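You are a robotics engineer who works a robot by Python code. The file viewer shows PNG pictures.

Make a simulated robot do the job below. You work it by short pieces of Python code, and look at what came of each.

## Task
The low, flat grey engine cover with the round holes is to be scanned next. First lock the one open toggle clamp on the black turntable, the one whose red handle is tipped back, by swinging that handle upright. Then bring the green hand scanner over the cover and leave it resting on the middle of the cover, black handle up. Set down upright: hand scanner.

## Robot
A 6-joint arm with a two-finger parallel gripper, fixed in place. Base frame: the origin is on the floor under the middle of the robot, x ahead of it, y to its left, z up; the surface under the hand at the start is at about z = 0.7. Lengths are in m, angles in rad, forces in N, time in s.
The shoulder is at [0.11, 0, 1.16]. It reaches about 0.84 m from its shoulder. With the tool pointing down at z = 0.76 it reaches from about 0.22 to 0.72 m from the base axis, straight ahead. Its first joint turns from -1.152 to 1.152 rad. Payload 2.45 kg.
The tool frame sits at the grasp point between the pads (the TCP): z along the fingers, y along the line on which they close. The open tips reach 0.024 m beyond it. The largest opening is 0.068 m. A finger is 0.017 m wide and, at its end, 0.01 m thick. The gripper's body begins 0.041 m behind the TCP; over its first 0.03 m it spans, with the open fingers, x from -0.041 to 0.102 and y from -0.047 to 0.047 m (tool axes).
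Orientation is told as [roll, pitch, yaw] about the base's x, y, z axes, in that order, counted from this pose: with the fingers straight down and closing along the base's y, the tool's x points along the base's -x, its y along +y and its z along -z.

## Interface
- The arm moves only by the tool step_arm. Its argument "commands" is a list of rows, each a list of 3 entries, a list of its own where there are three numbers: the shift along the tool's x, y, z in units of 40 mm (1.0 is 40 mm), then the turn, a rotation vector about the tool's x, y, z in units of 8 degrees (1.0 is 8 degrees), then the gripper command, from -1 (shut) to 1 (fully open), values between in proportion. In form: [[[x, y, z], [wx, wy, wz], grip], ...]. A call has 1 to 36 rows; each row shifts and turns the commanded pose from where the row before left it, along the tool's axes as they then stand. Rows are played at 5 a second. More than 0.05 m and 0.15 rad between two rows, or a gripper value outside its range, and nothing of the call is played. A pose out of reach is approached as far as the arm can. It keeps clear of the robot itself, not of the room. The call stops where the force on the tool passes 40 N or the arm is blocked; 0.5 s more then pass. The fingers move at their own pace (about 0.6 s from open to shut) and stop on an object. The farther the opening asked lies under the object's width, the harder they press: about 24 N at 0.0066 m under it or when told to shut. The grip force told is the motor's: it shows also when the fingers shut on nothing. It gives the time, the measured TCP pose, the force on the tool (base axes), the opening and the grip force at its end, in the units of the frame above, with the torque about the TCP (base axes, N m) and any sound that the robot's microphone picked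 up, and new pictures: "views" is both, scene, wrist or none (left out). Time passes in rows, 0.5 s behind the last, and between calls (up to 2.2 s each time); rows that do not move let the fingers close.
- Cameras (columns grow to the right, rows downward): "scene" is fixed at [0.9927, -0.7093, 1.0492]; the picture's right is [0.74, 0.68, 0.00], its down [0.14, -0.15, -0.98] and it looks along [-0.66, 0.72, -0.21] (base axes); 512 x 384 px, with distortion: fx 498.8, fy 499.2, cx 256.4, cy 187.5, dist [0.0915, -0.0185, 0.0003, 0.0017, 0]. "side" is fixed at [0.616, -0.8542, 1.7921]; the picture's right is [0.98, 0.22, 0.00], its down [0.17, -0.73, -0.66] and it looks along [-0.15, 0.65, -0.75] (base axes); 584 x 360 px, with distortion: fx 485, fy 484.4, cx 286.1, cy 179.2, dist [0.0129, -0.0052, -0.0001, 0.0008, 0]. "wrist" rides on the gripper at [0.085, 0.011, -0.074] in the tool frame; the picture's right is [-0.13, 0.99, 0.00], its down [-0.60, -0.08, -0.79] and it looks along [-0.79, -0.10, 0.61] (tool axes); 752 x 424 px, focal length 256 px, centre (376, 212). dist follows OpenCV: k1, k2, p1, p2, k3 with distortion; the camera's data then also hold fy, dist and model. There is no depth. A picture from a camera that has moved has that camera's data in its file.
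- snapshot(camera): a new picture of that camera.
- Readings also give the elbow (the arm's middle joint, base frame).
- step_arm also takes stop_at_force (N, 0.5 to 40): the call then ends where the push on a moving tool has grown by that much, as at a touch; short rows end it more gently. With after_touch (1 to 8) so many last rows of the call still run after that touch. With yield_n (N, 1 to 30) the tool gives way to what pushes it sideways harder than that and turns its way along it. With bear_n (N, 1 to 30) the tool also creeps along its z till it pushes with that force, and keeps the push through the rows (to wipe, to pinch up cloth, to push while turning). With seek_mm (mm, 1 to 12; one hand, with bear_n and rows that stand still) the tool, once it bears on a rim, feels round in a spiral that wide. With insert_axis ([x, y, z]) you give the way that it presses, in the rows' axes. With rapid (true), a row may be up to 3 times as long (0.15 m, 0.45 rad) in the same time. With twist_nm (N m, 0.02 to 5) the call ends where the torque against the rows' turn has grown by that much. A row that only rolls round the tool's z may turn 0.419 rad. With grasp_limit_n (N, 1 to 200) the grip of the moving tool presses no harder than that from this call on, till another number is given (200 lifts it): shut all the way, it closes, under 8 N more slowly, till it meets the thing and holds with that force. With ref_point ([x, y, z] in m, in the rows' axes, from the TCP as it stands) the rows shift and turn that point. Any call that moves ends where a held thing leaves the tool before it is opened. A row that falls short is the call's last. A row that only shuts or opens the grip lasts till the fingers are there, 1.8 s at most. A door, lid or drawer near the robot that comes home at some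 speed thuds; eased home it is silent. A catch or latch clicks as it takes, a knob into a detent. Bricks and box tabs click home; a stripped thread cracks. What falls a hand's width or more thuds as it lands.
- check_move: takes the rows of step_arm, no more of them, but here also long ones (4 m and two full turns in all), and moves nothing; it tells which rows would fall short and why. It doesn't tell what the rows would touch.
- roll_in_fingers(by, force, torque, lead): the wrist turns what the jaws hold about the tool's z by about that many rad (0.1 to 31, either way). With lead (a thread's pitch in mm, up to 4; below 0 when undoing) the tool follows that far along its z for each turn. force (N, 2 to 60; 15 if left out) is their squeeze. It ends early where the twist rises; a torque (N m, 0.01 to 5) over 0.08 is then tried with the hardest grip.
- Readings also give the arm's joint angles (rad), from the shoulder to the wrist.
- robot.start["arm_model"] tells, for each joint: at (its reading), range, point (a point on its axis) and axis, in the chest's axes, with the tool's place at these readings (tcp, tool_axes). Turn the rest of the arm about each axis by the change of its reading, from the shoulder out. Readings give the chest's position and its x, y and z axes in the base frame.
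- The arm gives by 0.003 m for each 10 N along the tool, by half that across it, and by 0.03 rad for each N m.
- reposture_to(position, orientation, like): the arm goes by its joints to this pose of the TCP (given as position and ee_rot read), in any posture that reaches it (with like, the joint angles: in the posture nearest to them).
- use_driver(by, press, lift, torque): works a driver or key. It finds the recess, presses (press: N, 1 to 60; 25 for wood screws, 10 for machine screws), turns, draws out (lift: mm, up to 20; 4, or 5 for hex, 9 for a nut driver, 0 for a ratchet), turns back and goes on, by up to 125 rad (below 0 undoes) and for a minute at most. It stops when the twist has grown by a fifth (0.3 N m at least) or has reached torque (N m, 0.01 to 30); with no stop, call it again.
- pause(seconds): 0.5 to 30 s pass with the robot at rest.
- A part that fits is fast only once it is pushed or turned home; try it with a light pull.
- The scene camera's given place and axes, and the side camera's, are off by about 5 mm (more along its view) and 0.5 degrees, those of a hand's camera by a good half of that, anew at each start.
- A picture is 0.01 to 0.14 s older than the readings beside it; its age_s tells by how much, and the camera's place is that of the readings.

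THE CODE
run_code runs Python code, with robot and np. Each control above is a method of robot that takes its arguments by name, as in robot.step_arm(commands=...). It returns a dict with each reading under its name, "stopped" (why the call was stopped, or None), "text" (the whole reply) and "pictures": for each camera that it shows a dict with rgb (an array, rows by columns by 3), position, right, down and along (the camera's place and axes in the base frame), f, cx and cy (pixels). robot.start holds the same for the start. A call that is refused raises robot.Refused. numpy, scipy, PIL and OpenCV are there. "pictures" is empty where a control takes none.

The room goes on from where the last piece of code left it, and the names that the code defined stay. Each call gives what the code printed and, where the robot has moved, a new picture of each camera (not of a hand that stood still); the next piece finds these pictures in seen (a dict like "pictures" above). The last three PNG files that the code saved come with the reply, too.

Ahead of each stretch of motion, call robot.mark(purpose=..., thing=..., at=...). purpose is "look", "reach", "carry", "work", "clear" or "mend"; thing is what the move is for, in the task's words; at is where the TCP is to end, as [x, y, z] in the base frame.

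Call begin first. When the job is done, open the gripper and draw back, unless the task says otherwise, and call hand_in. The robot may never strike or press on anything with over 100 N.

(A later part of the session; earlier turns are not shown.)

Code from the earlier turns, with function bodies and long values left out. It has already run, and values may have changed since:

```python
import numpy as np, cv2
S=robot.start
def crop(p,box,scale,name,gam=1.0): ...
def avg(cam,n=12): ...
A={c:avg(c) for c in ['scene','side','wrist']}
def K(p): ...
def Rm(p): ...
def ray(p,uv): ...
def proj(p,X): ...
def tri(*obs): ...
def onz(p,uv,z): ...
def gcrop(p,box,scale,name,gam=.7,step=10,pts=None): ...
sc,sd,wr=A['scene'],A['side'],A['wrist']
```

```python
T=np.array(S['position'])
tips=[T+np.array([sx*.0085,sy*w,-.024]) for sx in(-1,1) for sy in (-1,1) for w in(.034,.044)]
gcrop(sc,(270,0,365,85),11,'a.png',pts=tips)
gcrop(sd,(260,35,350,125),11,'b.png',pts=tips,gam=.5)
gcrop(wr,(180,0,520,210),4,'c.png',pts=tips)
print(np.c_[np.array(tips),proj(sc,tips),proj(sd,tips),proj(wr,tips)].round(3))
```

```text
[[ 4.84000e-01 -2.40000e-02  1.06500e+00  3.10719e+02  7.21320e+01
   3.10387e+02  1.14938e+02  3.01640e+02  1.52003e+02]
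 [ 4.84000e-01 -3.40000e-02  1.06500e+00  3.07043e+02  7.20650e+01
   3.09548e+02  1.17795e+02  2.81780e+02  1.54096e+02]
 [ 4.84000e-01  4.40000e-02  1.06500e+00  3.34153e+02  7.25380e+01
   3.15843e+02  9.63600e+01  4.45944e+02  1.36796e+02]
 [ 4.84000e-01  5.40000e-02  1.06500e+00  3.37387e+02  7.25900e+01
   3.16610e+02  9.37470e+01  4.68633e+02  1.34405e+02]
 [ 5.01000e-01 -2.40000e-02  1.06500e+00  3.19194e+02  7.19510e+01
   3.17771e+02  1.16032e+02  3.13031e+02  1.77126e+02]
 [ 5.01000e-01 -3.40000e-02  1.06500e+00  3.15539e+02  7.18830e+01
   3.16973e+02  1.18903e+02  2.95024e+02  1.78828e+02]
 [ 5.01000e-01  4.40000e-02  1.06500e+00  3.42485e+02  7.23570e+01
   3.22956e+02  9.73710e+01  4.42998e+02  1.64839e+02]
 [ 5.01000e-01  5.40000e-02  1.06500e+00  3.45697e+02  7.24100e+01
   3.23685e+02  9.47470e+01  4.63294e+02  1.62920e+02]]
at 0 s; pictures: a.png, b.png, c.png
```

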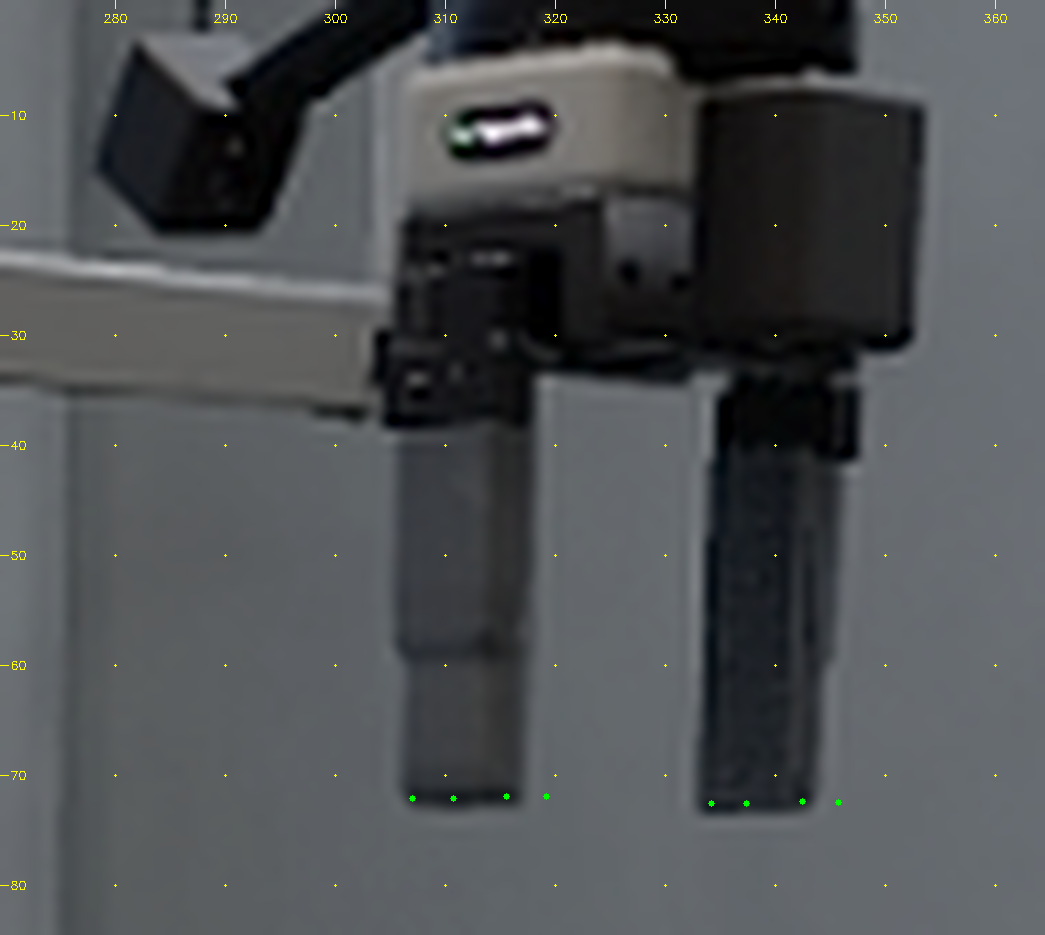

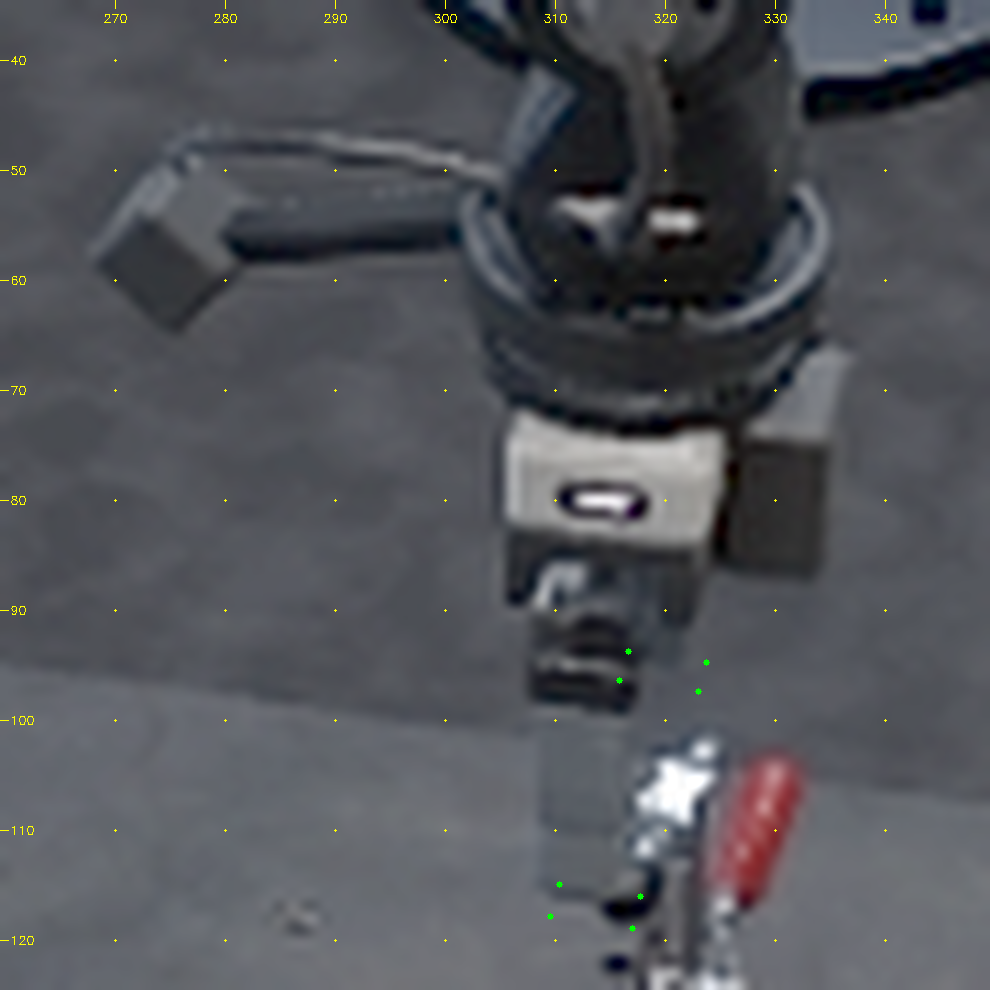

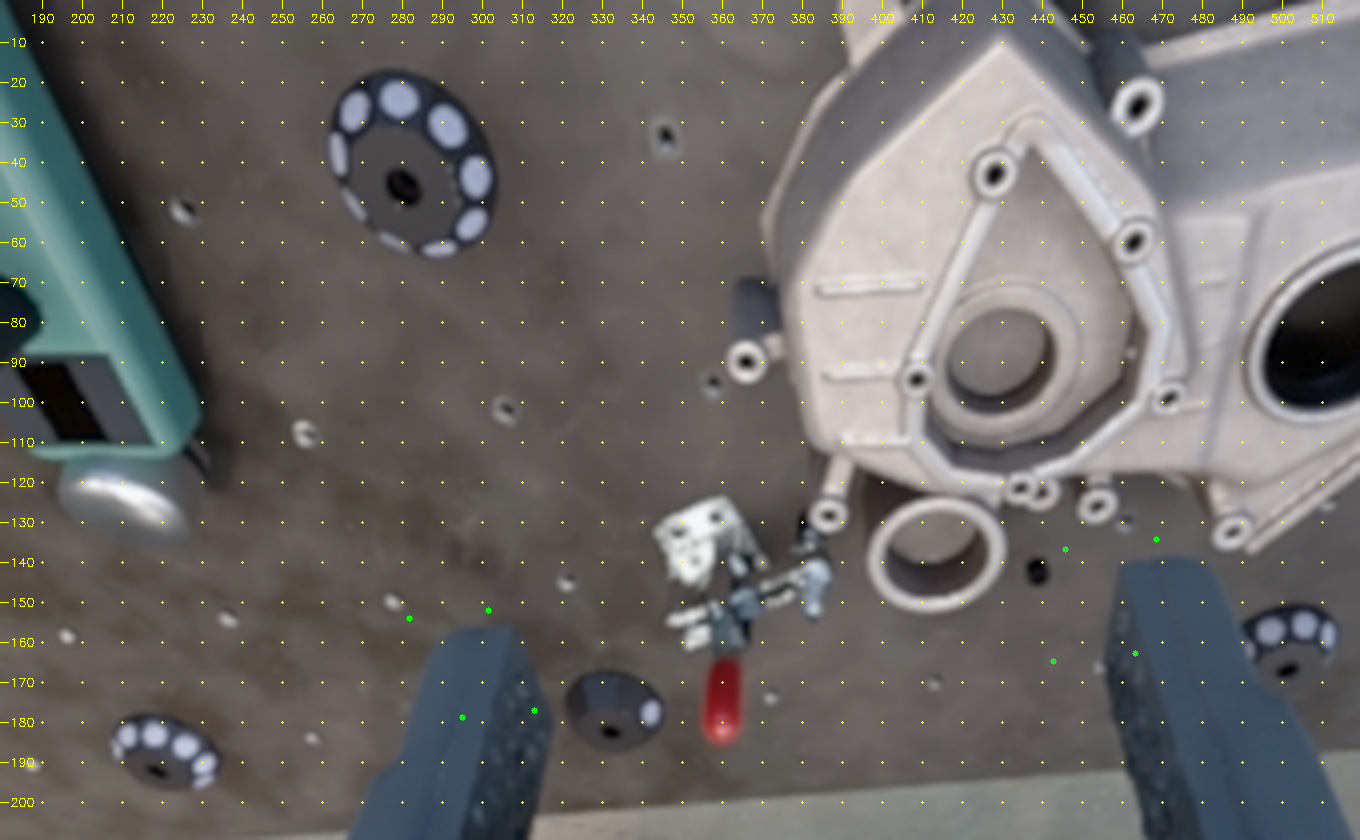

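```python
from scipy.spatial.transform import Rotation as Rot
from scipy.optimize import least_squares
R0=np.diag([-1.,1,-1])
def Rtool(e): return Rot.from_euler('xyz',e).as_matrix()@R0
views={'sc':(A['scene'],'scene',None),'sd':(A['side'],'side',None),'w0':(A['wrist'],'wrist',None)}
pts={
'bossA':dict(sc=(367.6,267.8),sd=(351,207.3),w0=(366,90)),
'bossB':dict(sc=(418.4,274.3),sd=(379.2,204.1),w0=(386.7,128.4)),
'bossC':dict(sc=(466,269.8),sd=(391.1,177),w0=(453.9,126)),
'bossD':dict(sc=(487,255.8),sd=(398.2,160),w0=(487.6,132.5)),
'bossE':dict(sc=(405,229.9),sd=(337.4,133.4)),
'bossF':dict(sd=(334.5,166.3),w0=(464,26)),
'rim1':dict(sc=(364,239),sd=(335,174.7),w0=(428.2,43)),
'rim2':dict(sc=(392.5,251.4),sd=(357.7,186),w0=(408.8,94.3)),
'rim3':dict(sc=(392.5,235.5),sd=(347.1,163.9),w0=(463.2,60)),
'rim4':dict(sd=(368.8,161.8),w0=(471.9,98.9)),
'rim5':dict(sd=(378.5,177.9),w0=(434.7,121.6)),
'mk1':dict(sc=(287,300.2),sd=(318.3,247.7),w0=(280.3,46.4)),
'mk2':dict(sc=(204.7,243.2),sd=(220.2,198.7)),
'mk3':dict(sc=(328,224),sd=(279.8,133.2)),
'mk4':dict(sd=(438.6,158.4),w0=(501.3,167)),
'mk5':dict(sd=(436.5,270.3),w0=(332.3,182.4)),
'h1':dict(sc=(420,329.2),sd=(386.3,236.4),w0=(358.3,128.8)),
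'h2':dict(sc=(418.5,336.2),sd=(388.3,243.2),w0=(349.3,132.5)),
'h3':dict(sc=(448.7,342.3),sd=(402.4,241.7)),
'scr1':dict(sc=(218,329),sd=(318.7,305.5)),
'scr2':dict(sc=(232,323.2),sd=(321.6,296.3),w0=(195.3,90)),
'scr3':dict(sc=(236,339.8),sd=(333.3,309.7),w0=(195,109.8)),
'scr4':dict(sc=(204,333.6),sd=(315.6,312)),
'scr5':dict(sc=(225,347),sd=(332.6,317.3)),
'btn':dict(sc=(146.6,277.8),sd=(246.2,277.8)),
't1':dict(sc=(187.8,367.8),sd=(304.7,322.1)),
't2':dict(sc=(140.4,340.3),sd=(263.6,313.5)),
't3':dict(sc=(101,318),sd=(223.4,305.2)),
't4':dict(sc=(380,313),sd=(361.4,229),w0=(357.8,95.5)),
'c2':dict(sc=(440.8,243),sd=(402,205.6),w0=(360.2,181)),
'c3':dict(sc=(115.8,285),sd=(293.4,332.6)),
}
Rt0=Rtool(S['ee_rot'])
known=[('sc',T+Rt0@[0,0,.024],(np.array([311.7,72.7])+[338.35,73.2])/2+[.5,0]),
       ('sd',T+Rt0@[.008,-.043,.024],(308.6,115.9)),
       ('w0',T+Rt0@[0,-.0355,.024],(312.7,167.2)),('w0',T+Rt0@[0,.0355,.024],(457.4,153.2))]
def corr(p,d):
    q=dict(p);R=Rm(p); q['position']=np.array(p['position'])+R.T@d[:3]
    R2=Rot.from_rotvec(d[3:]).as_matrix()@R
    q['right'],q['down'],q['along']=R2; return q
ci={'scene':0,'side':1,'wrist':2}
sig=np.array([[.004,.004,.008]+[.007]*3]*2+[[.003,.003,.004]+[.005]*3])
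def BA():
    names=list(pts)
    X0=np.array([tri(*[(views[v][0],uv) for v,uv in pts[n].items()])[0] for n in names])
    def res(x):
        D=x[:18].reshape(3,6);X=x[18:].reshape(-1,3)
        C={v:corr(p,D[ci[c]]) for v,(p,c,_) in views.items()}
        r=[(D/sig).ravel()]
        for v in C:
            idx=[i for i,n in enumerate(names) if v in pts[n]]
            if idx: r.append(((proj(C[v],X[idx])-np.array([pts[names[i]][v] for i in idx]))/.4).ravel())
        for v,Xk,uv in known: r.append((proj(C[v],Xk)[0]-uv)/(1.5 if v[0]=='w' else .6))
        tz=np.array([X[names.index(n),2] for n in('t1','t2','t3','t4')]); r.append((tz-tz.mean())/.001)
        mz=np.array([X[names.index(n),2] for n in('mk1','mk2','mk3','mk4','mk5')]); r.append((mz-mz.mean())/.0005)
        return np.concatenate(r)
    s=least_squares(res,np.r_[np.zeros(18),X0.ravel()],loss='soft_l1',x_scale=.005)
    print('cost',s.cost,'maxres',np.abs(s.fun).max())
    return s.x[:18].reshape(3,6),dict(zip(names,s.x[18:].reshape(-1,3)))
D,XP=BA();print(D.round(4))
for n,x in XP.items():print(n,x.round(4))
def fix(p,c): return corr(p,D[ci[c]])
sc,sd,wr=[fix(A[c],c) for c in('scene','side','wrist')]
print('tip sphere',tri((sc,(405.6,203.8)),(sd,(329.8,105.8))))
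print('grip bottom',tri((sc,(397.2,213.2)),(sd,(326.4,115.3))))
print('rubber',tri((sc,(371.5,187.3)),(sd,(316.8,115.6))))
print('bar top',tri((sc,(383.5,182)),(sd,(321,106.3))))
print('bolt end',tri((sc,(390.5,180.5)),(sd,(323.6,102.5))))
for uv in [(307.2,142),(324,147),(328.6,138.4),(312.5,133.3),(324.8,139.9),(322.3,144.1)]: print(onz(sd,uv,XP['h1'][2]))
```

```text
cost 10.507574015625826 maxres 2.6302222897766114
[[-0.0013  0.0018 -0.0022 -0.0024 -0.0055  0.0049]
 [ 0.0012  0.0004  0.0038  0.0028 -0.002   0.0018]
 [-0.004  -0.0013  0.0009  0.0016  0.0009  0.0032]]
bossA [ 0.6115 -0.0257  0.7583]
bossB [6.842e-01 3.000e-04 7.604e-01]
bossC [0.7096 0.1257 0.7398]
bossD [0.7221 0.186  0.7527]
bossE [0.53   0.272  0.7408]
bossF [0.5441 0.1179 0.7537]
rim1 [0.5515 0.0684 0.772 ]
rim2 [0.6196 0.041  0.7716]
rim3 [0.579 0.118 0.773]
rim4 [0.639  0.1396 0.773 ]
rim5 [0.6724 0.0834 0.7734]
mk1 [ 0.5462 -0.1491  0.7226]
mk2 [ 0.2463 -0.0491  0.7225]
mk3 [0.3487 0.2507 0.7225]
mk4 [0.8452 0.2499 0.7225]
mk5 [ 0.8472 -0.1485  0.7224]
h1 [ 0.7174 -0.0601  0.7041]
h2 [ 0.7244 -0.0805  0.7037]
h3 [ 0.7607 -0.0677  0.704 ]
scr1 [ 0.5778 -0.3237  0.7529]
scr2 [ 0.5796 -0.301   0.7529]
scr3 [ 0.6118 -0.3264  0.7523]
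scr4 [ 0.5732 -0.3422  0.7526]
scr5 [ 0.6133 -0.346   0.752 ]
btn [ 0.3957 -0.2978  0.7616]
t1 [ 0.5501 -0.3488  0.7016]
t2 [ 0.45   -0.3489  0.7015]
t3 [ 0.3497 -0.3491  0.7011]
t4 [ 0.6488 -0.0486  0.7013]
c2 [ 0.7356 -0.0542  0.8353]
c3 [ 0.5405 -0.4375  0.8346]
tip sphere (array([0.4891, 0.3542, 0.7773]), [array([ 0.2, -0. ]), array([-0.1,  0.1])])
grip bottom (array([0.4837, 0.327 , 0.7592]), [array([ 0.2, -0.1]), array([-0.2,  0.1])])
rubber (array([0.4652, 0.2381, 0.8301]), [array([ 0.2, -0.1]), array([-0.2,  0.1])])
bar top (array([0.4716, 0.2758, 0.8368]), [array([-0.2,  0.1]), array([ 0.1, -0.1])])
bolt end (array([0.477 , 0.2949, 0.8378]), [array([-0.6,  0.3]), array([ 0.4, -0.2])])
[0.4389 0.2499 0.7041]
[0.4951 0.2395 0.7041]
[0.5028 0.2815 0.7041]
[0.4478 0.2934 0.7041]
[0.492  0.272  0.7041]
[0.4876 0.2512 0.7041]
at 0 s; pictures: none, as the robot has not moved
```

```python
from scipy.spatial.transform import Slerp
last=S
def pose(r=None):
    r=r or last; return np.array(r['position'],float),Rtool(r['ee_rot'])
def g(w): return float(np.clip(2*w/.068-1,-1,1))
def rows(path,start=None):
    p,R=start or pose(); out=[]
    for q,Q,gr in path:
        out.append([(R.T@(q-p)/.04).tolist(),(Rot.from_matrix(R.T@Q).as_rotvec()/np.radians(8)).tolist(),float(gr)]); p,R=q,Q
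    return out
def bez(P,t):
    P=[np.array(x,float) for x in P]
    while len(P)>1:P=[a*(1-t)+b*t for a,b in zip(P,P[1:])]
    return P[0]
def ease(t,a=.25):
    v=1/(1-a)
    return v*t*t/(2*a) if t<a else (1-v*(1-t)**2/(2*a) if t>1-a else v*(t-a/2))
def curve(P,Ra,Rb,ga,gb,n,rot=(0,1)):
    ts=np.linspace(0,1,400);X=np.array([bez(P,t) for t in ts]);s=np.r_[0,np.cumsum(np.linalg.norm(np.diff(X,axis=0),axis=1))];s/=s[-1]
    sl=Slerp([0,1],Rot.from_matrix([Ra,Rb]));out=[]
    for i in range(1,n+1):
        e=ease(i/n);er=ease(np.clip((i/n-rot[0])/(rot[1]-rot[0]),0,1),.15)
        out.append((bez(P,np.interp(e,s,ts)),sl(np.clip(er,0,1)).as_matrix(),ga+(gb-ga)*e))
    return out
def stats(rw): return max(np.linalg.norm(r[0]) for r in rw),max(np.linalg.norm(r[1]) for r in rw),len(rw)
ez=np.array([0,0,1.])
phi=np.radians(11.3); piv=np.array([.4692,.256,.719]); th0=np.radians(60); Lg=.106; tilt0=np.radians(25)
def clamp_pose(th,L=None):
    b=np.array([np.sin(phi),np.cos(phi),0]); t=tilt0+(th-th0)
    u=np.sin(t)*b+np.cos(t)*ez; x=np.cos(t)*b-np.sin(t)*ez; z=-u
    return piv+(L or Lg)*(np.sin(th)*b+np.cos(th)*ez),np.c_[x,np.cross(z,x),z]
pg,Rg=clamp_pose(th0); pre=pg-.075*Rg[:,2]
p0,Rs=pose()
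path1=curve([p0,pre-.13*Rg[:,2]+[0,-.04,0],pre],Rs,Rg,1,g(.046),19)
for q,Q,gr in path1: print(q.round(3))
print(stats(rows(path1)))
print(robot.check_move(commands=rows(path1+[(pg,Rg,0)]+[(*clamp_pose(t),0) for t in np.linspace(th0,-.03,10)]))['text'])
```

```text
[0.493 0.013 1.088]
[0.493 0.023 1.084]
[0.494 0.039 1.079]
[0.494 0.062 1.07 ]
[0.495 0.09  1.06 ]
[0.496 0.121 1.048]
[0.497 0.151 1.035]
[0.497 0.181 1.022]
[0.498 0.211 1.008]
[0.498 0.24  0.993]
[0.498 0.268 0.976]
[0.499 0.296 0.959]
[0.498 0.322 0.939]
[0.498 0.346 0.917]
[0.497 0.364 0.892]
[0.496 0.374 0.871]
[0.495 0.377 0.854]
[0.494 0.377 0.843]
[0.493 0.377 0.84 ]
(np.float64(0.8178513262509699), np.float64(0.8011189728347404), 19)
every row is in reach
at 0 s; pictures: scene, wrist, side
```

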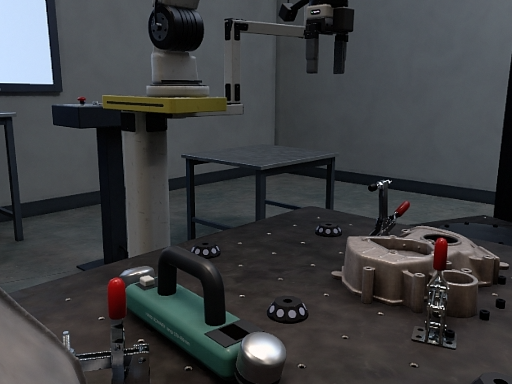

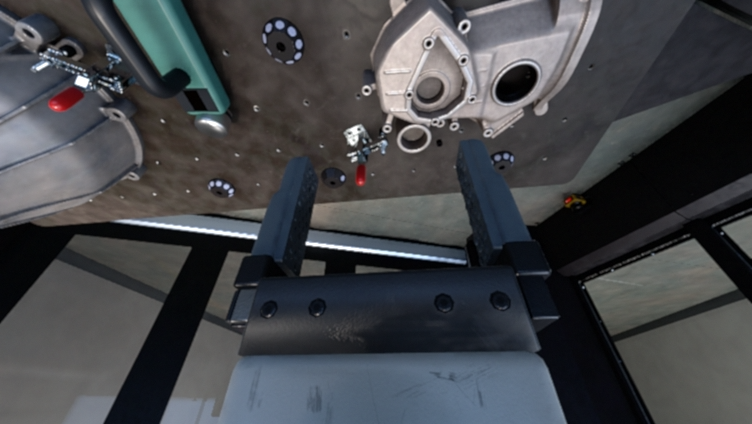

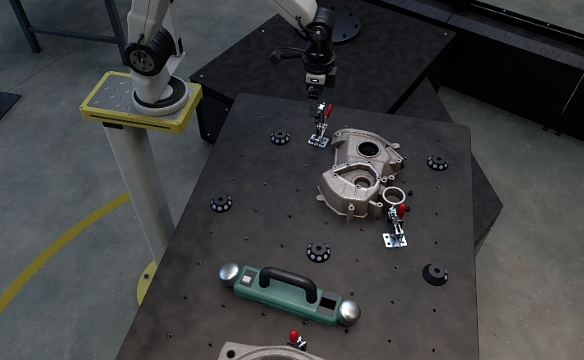

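```python
robot.mark(purpose='reach',thing='red handle of the open toggle clamp',at=pg.tolist())
last=robot.step_arm(commands=rows(path1));print(last['text'])
B={c:avg(c,8) for c in ['scene','side','wrist']}
w1=fix(B['wrist'],'wrist')
chk=[piv,pg,[0.4891,0.3542,0.7773],[0.4837,0.327,0.7592],[0.4716,0.2758,0.8368],[0.492,0.272,0.7041],[0.4876,0.2512,0.7041]]
gcrop(w1,(220,0,520,260),4,'a.png',pts=chk,gam=.8)
print(pre, pose()[0], Rot.from_matrix(pose()[1].T@Rg).as_rotvec())
```

```text
clock: 4.3
position: [0.4933, 0.3756, 0.8374]
ee_rot: [-0.001, -0.444, -1.767]
wrist_force: [0.3, 0.1, 0.0]
moment: [0.02, 0.0, 0.0]
grip_width: 0.0471
grasp_force: 0.1
joint angles: [-0.845, 1.381, 0.0, 0.873, -0.227, 1.285, 2.721]
elbow: [0.3201, 0.2366, 1.1897]
joints allow a turn about the tool's z of: [0.175, -5.585]
chest position: [0.1092, 0.0003, 1.1601]
chest axes: [[1.0, 0.0, 0.0], [0.0, 1.0, 0.0], [0.0, 0.0, 1.0]]
[0.49339838 0.37710107 0.83997308] [0.4933 0.3756 0.8374] [-0.00056601  0.00766815  0.00091761]
at 4 s; pictures: scene, wrist, side, a.png
```

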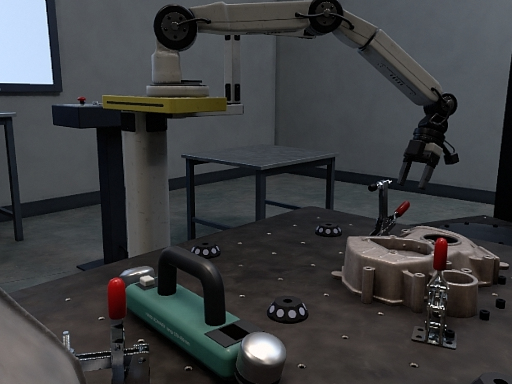

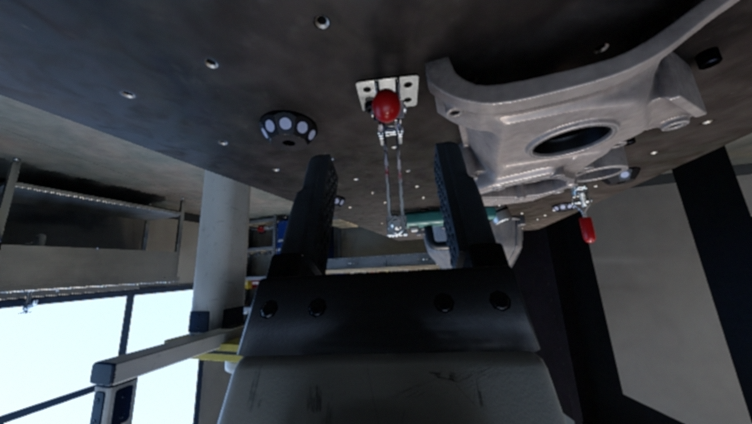

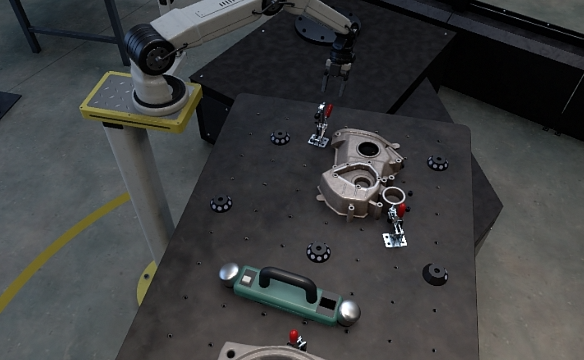

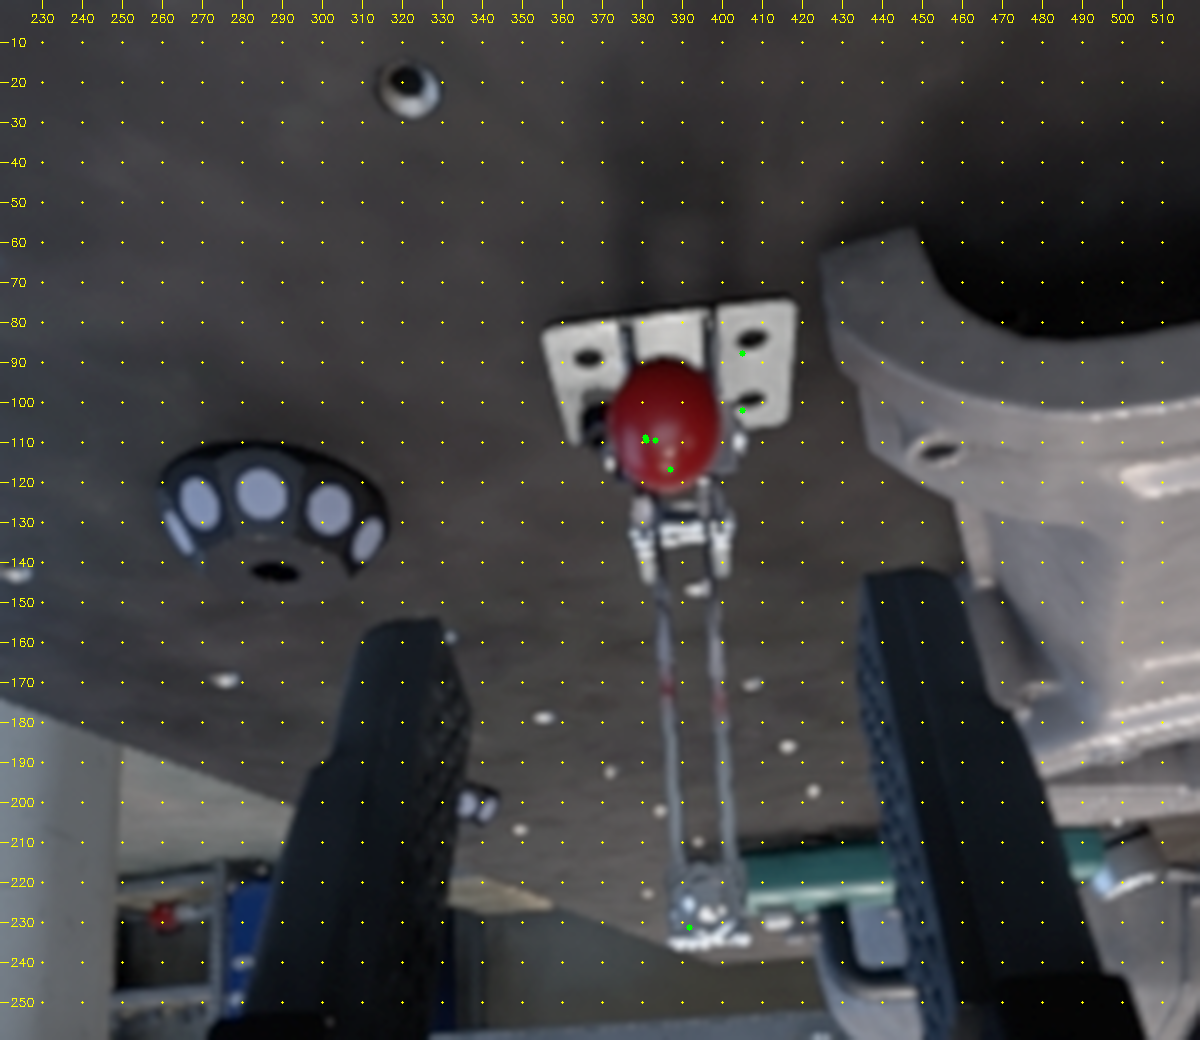

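```python
views['w1']=(B['wrist'],'wrist',None)
pts['mk3']['w1']=(288.3,142.5);pts['bossE']['w1']=(454,112.3)
pts['k1']=dict(sd=(324.8,139.9),w1=(407.4,84.2));pts['k2']=dict(sd=(322.3,144.1),w1=(406.8,99.5))
pts['tip']=dict(sc=(405.6,203.8),sd=(329.8,105.8),w1=(385.4,105.8))
pts['gb']=dict(sc=(397.2,213.2),sd=(326.4,115.3))
pts['bolt']=dict(sc=(390.5,180.5),sd=(323.6,102.5),w1=(396,226))
D,XP=BA();print(D.round(4))
for n in ['k1','k2','tip','gb','bolt','c2','c3','h1','h2','h3','mk1','mk2','mk3','mk4','mk5','t1','t4']:print(n,XP[n].round(4))
sc,sd,wr=[fix(A[c],c) for c in('scene','side','wrist')];w1=fix(B['wrist'],'wrist')
for uv in [(407.4,84.2),(406.8,99.5),(366.5,88.8),(354.7,81.8),(418.7,74),(416.5,105.3),(362,110.8)]: print(onz(w1,uv,XP['k1'][2]))
p,R=pose()
tips=[p+R@np.array([sx*.008,sy*w,.024]) for sx in(-1,1) for sy in (-1,1) for w in(.025,.033)]
gcrop(fix(B['scene'],'scene'),(360,130,470,240),9,'a.png',pts=tips)
gcrop(fix(B['side'],'side'),(290,50,370,155),10,'b.png',pts=tips,gam=.55)
gcrop(w1,(400,20,720,260),4,'c.png',pts=[XP[n] for n in ['c2','rim1','rim2','rim3','rim4','rim5','bossD','bossC']])
```

```text
cost 14.725849386641347 maxres 2.582375718391461
[[-0.0026  0.0024 -0.0069 -0.0014 -0.0067  0.0047]
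 [-0.0004 -0.0004 -0.0014  0.0045 -0.0036  0.0011]
 [-0.0041 -0.0012  0.0009  0.0026  0.0019  0.003 ]]
k1 [0.494  0.2725 0.7016]
k2 [0.4892 0.2513 0.702 ]
tip [0.4915 0.3535 0.7757]
gb [0.4851 0.3275 0.7571]
bolt [0.4795 0.2955 0.836 ]
c2 [ 0.7376 -0.0551  0.834 ]
c3 [ 0.5408 -0.4399  0.8333]
h1 [ 0.7194 -0.0612  0.7021]
h2 [ 0.7264 -0.0817  0.7018]
h3 [ 0.763  -0.069   0.7022]
mk1 [ 0.5472 -0.1503  0.7205]
mk2 [ 0.2461 -0.0496  0.7203]
mk3 [0.3495 0.2515 0.7202]
mk4 [0.8483 0.2505 0.7203]
mk5 [ 0.8499 -0.15    0.7203]
t1 [ 0.5508 -0.3509  0.6996]
t4 [ 0.6505 -0.0495  0.6992]
[0.494  0.2725 0.7016]
[0.4891 0.2508 0.7016]
[0.4568 0.2806 0.7016]
[0.4501 0.2932 0.7016]
[0.5059 0.2815 0.7016]
[0.4968 0.2375 0.7016]
[0.4405 0.2502 0.7016]
at 4 s; pictures: a.png, b.png, c.png
```

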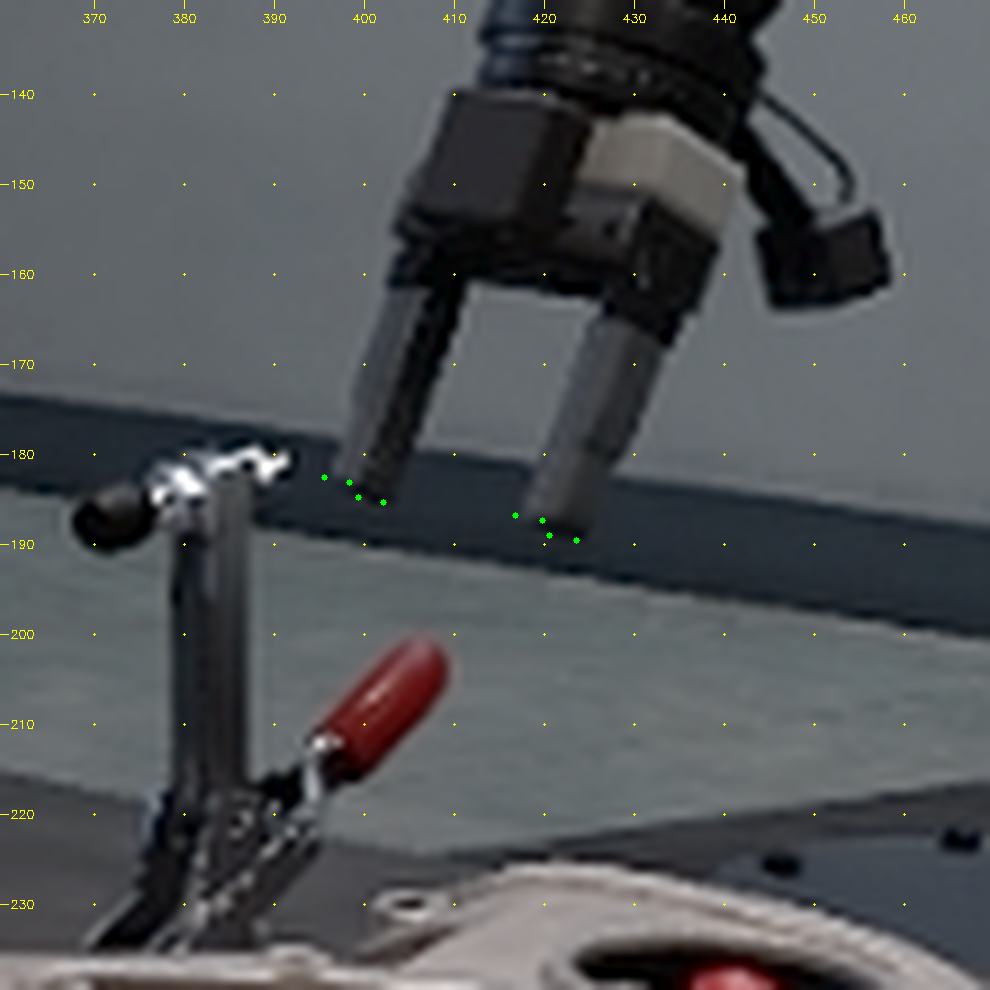

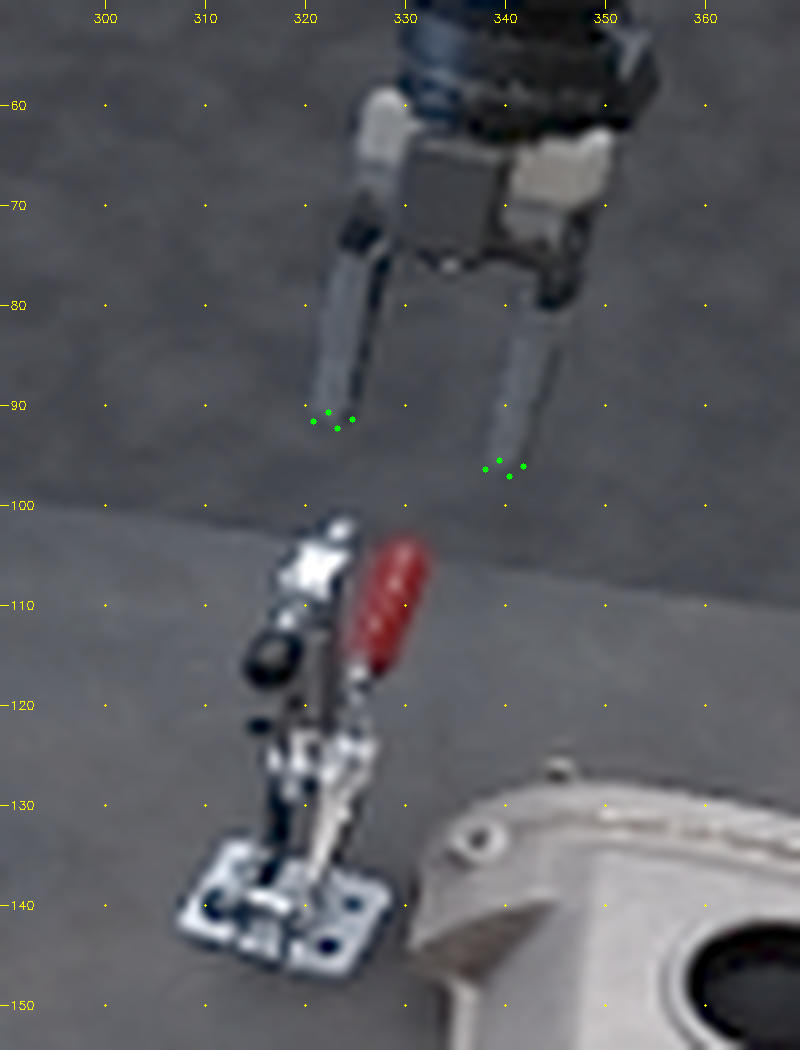

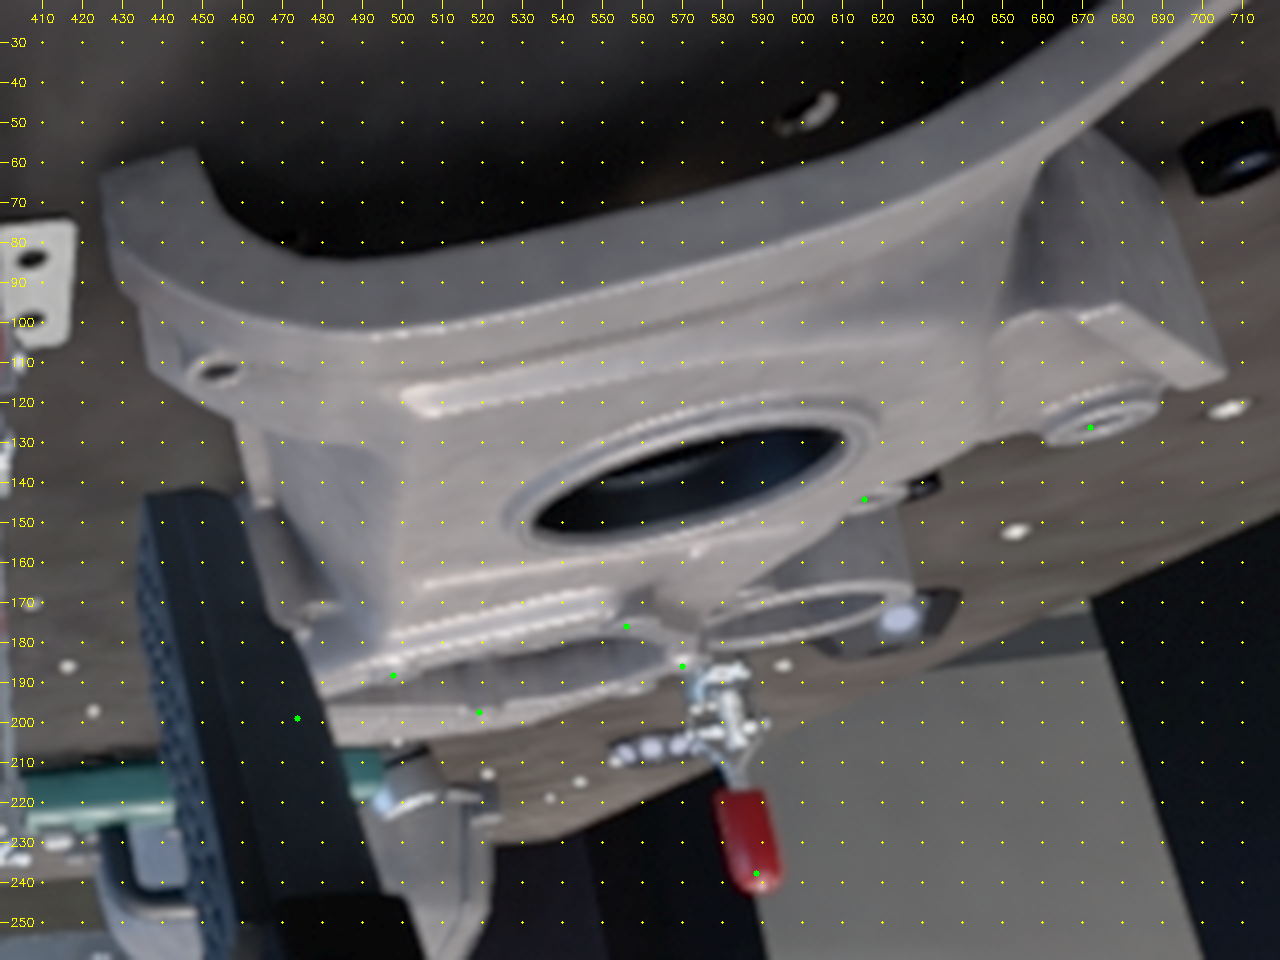

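```python
phi=np.radians(12.0); piv=np.array([.4707,.2553,.7178])
pg,Rg=clamp_pose(th0)
p,R=pose()
path=curve([p,pg],R,Rg,g(.046),g(.046),6)
robot.mark(purpose='reach',thing='red handle of the open toggle clamp',at=pg.tolist())
last=robot.step_arm(commands=rows(path)+[[[0,0,0],[0,0,0],-1]]);print(last['text'])
print(pg, pose()[0], Rot.from_matrix(pose()[1].T@Rg).as_rotvec())
C={c:avg(c,6) for c in ['scene','wrist']}
gcrop(C['scene'],(360,140,470,240),9,'a.png')
gcrop(C['wrist'],(250,60,520,330),3,'b.png',step=20)
```

```text
clock: 6.6
position: [0.4903, 0.346, 0.7719]
ee_rot: [0.0, -0.429, -1.78]
wrist_force: [2.6, 0.8, 0.8]
moment: [0.08, -0.02, 0.0]
grip_width: 0.0161
grasp_force: 24.1
joint angles: [-0.813, 1.478, 0.0, 0.899, -0.239, 1.147, 2.735]
elbow: [0.3287, 0.2285, 1.1635]
joints allow a turn about the tool's z of: [0.175, -5.76]
chest position: [0.1093, 0.0003, 1.1601]
chest axes: [[1.0, 0.0, -0.0001], [0.0, 1.0, 0.0], [0.0001, 0.0, 1.0]]
[0.48978602 0.34509267 0.7708    ] [0.4903 0.346  0.7719] [ 9.88849832e-05 -7.33231296e-03  2.14105385e-04]
at 7 s; pictures: scene, wrist, side, a.png, b.png
```

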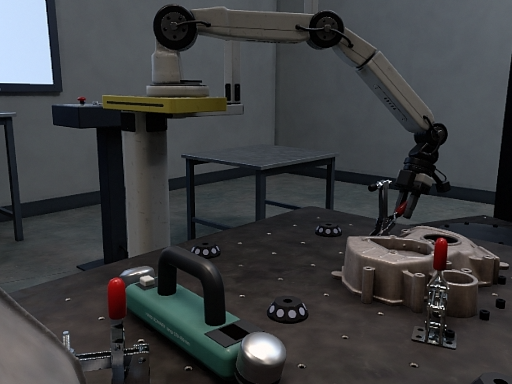

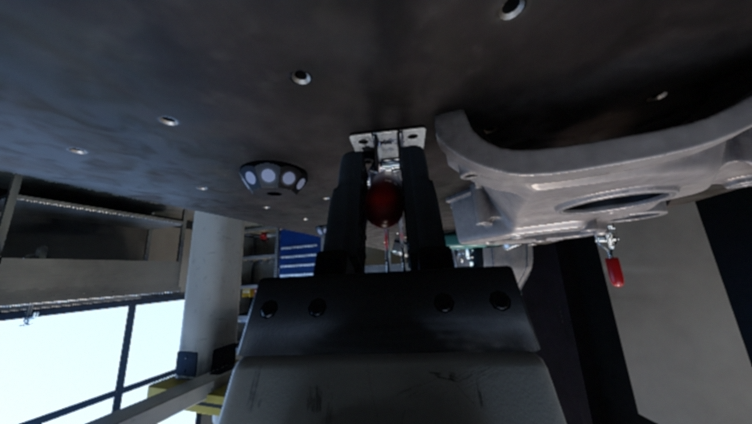

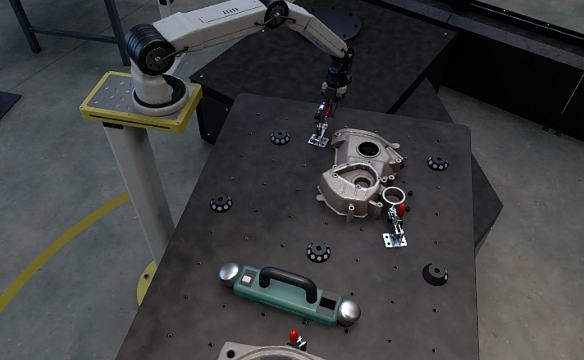

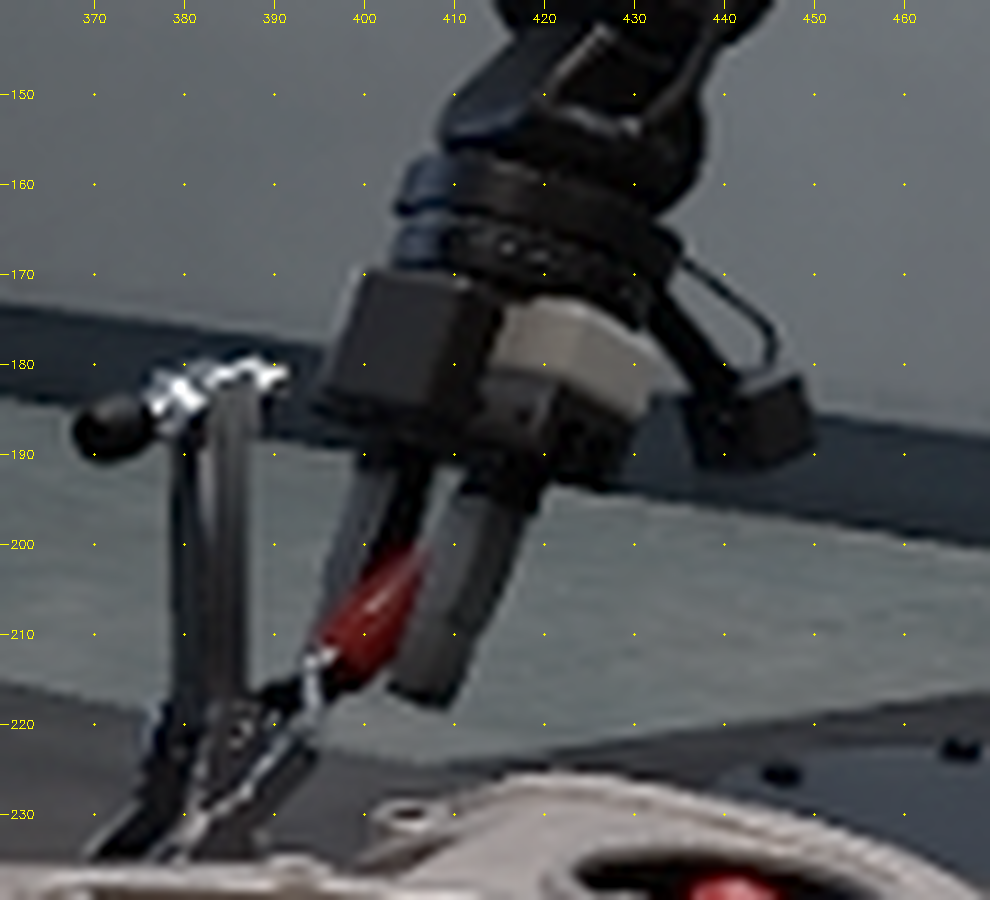

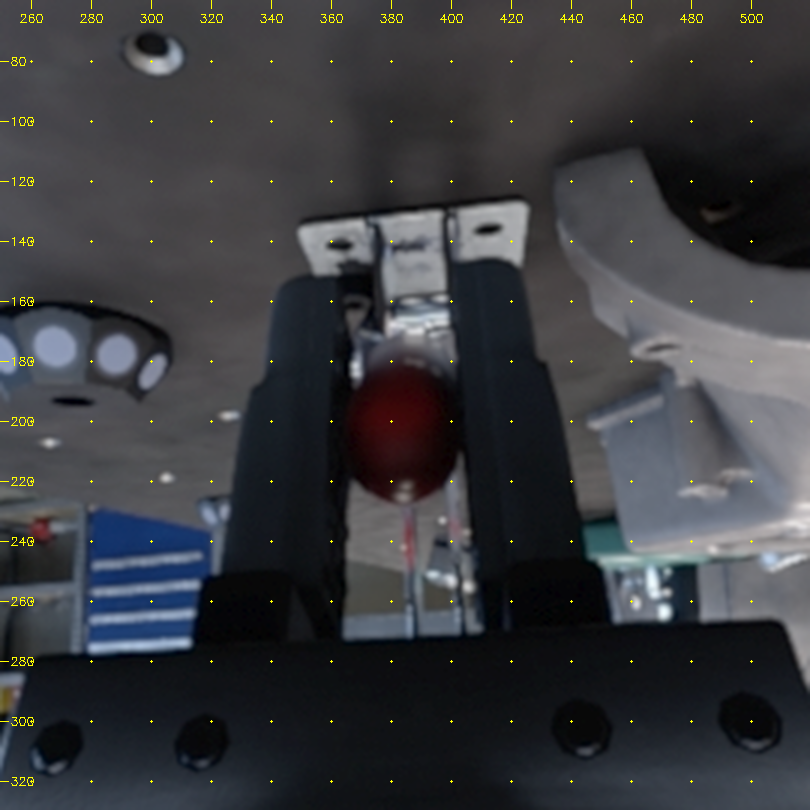

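```python
bv=np.array([np.sin(phi),np.cos(phi),0]); av=np.cross(bv,ez)
def swing(deg,n,es=True):
    p,R=pose();out=[]
    for i in range(1,n+1):
        Q=Rot.from_rotvec(av*np.radians(deg)*(ease(i/n) if es else i/n)).as_matrix()
        out.append((piv+Q@(p-piv),Q@R,-1))
    return out
path=swing(47,12);print(path[-1][0],stats(rows(path)))
assert path[-1][0][2]>.81
robot.mark(purpose='work',thing='red handle of the open toggle clamp',at=clamp_pose(0)[0].tolist())
last=robot.step_arm(commands=rows(path));print(last['text'])
def ang():
    d=pose()[0]-piv;return np.degrees(np.arctan2(d@bv,d[2])),np.hypot(d@bv,d[2]),d@av
print(ang())
C={c:avg(c,6) for c in ['scene','wrist']}
gcrop(C['scene'],(320,130,430,245),8,'a.png')
gcrop(C['wrist'],(250,60,520,330),3,'b.png',step=20)
```

```text
[0.47593859 0.27843487 0.82256066] (np.float64(0.24466713364380638), np.float64(0.6527777777777782), 12)
clock: 9.5
position: [0.4767, 0.2793, 0.8216]
ee_rot: [-0.001, 0.395, -1.778]
wrist_force: [-0.5, 2.0, -2.5]
moment: [0.16, -0.12, 0.0]
grip_width: 0.0161
grasp_force: 24.2
joint angles: [-0.545, 1.005, 0.0, 1.836, 1.497, 0.284, 0.871]
elbow: [0.3493, 0.1458, 1.3063]
joints allow a turn about the tool's z of: [2.094, -3.84]
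chest position: [0.1092, 0.0003, 1.1601]
chest axes: [[1.0, 0.0, 0.0], [0.0, 1.0, 0.0], [0.0, 0.0, 1.0]]
(np.float64(13.397056308204693), np.float64(0.10670364262838648), np.float64(0.0008790050247766222))
at 10 s; pictures: scene, wrist, side, a.png, b.png
```

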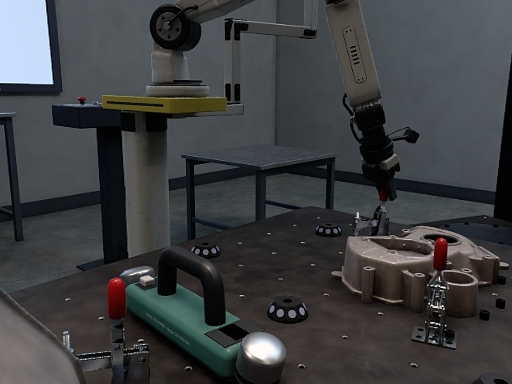

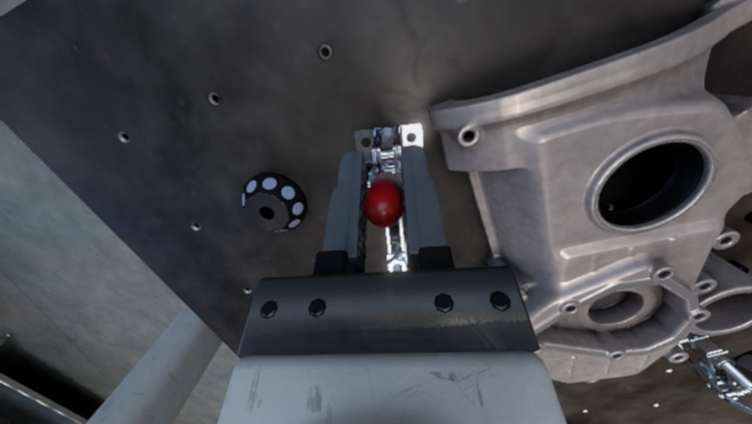

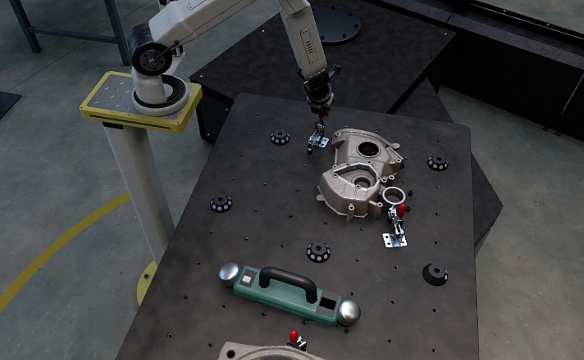

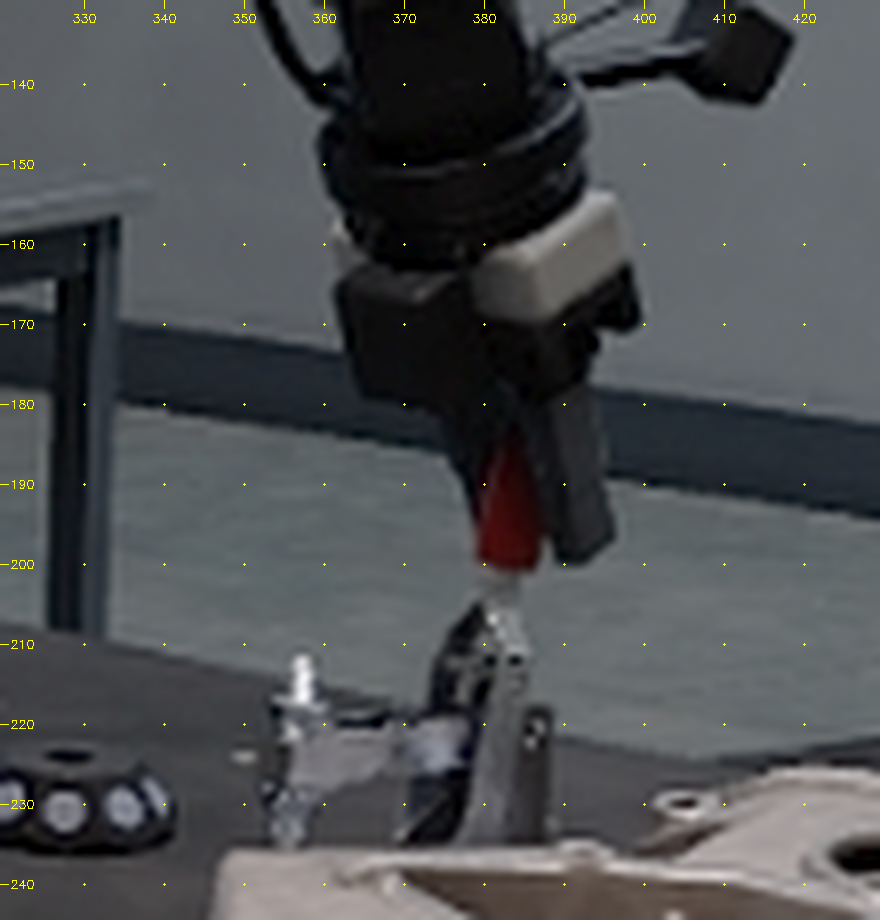

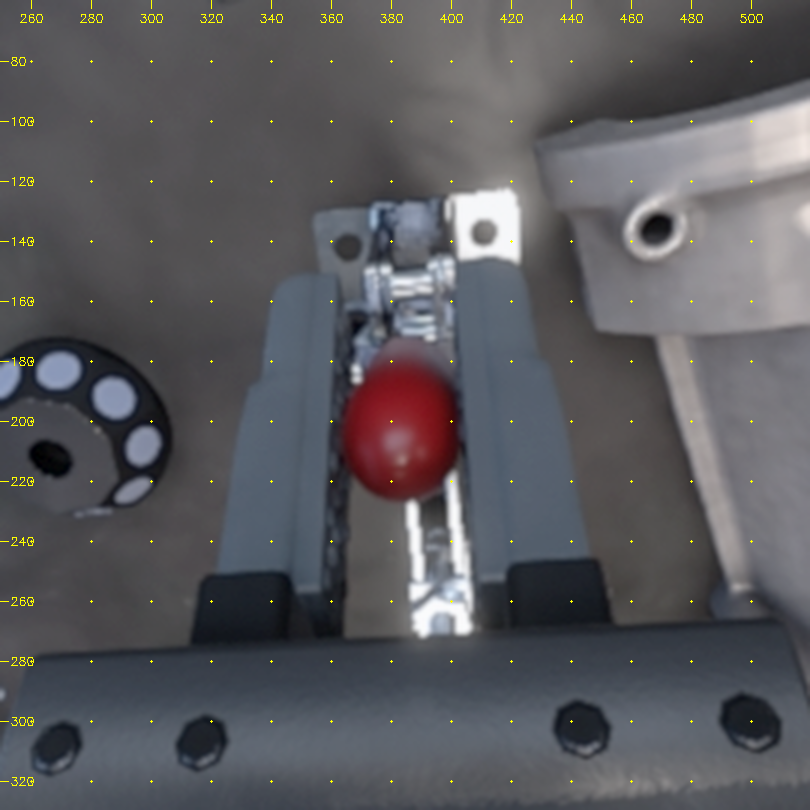

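```python
W2=C['wrist']
path=swing(14.5,8,False)
robot.mark(purpose='work',thing='red handle of the open toggle clamp',at=path[-1][0].tolist())
last=robot.step_arm(commands=rows(path),stop_at_force=22);print(last['text'])
print(ang())
C={c:avg(c,6) for c in ['scene','wrist']}
gcrop(fix(C['scene'],'scene'),(320,130,430,245),8,'a.png',pts=[piv+ez*h for h in (.03,.06,.083,.116)])
gcrop(C['wrist'],(250,60,520,330),3,'b.png',step=20)
```

```text
clock: 11.5
position: [0.4714, 0.254, 0.8261]
ee_rot: [0.001, 0.632, -1.781]
wrist_force: [0.6, 5.0, 0.7]
moment: [-0.25, 0.22, 0.04]
grip_width: 0.0162
grasp_force: 23.5
joint angles: [-0.422, 1.018, 0.0, 1.951, 1.976, 0.545, 0.271]
elbow: [0.3685, 0.1169, 1.3055]
joints allow a turn about the tool's z of: [2.618, -3.142]
chest position: [0.1092, 0.0004, 1.1601]
chest axes: [[1.0, 0.0, 0.0], [0.0, 1.0, -0.0001], [0.0, 0.0001, 1.0]]
heard: click
(np.float64(-0.5957137536679096), np.float64(0.1083058539365688), np.float64(0.0009549885185767349))
at 11 s; pictures: scene, wrist, side, a.png, b.png
```

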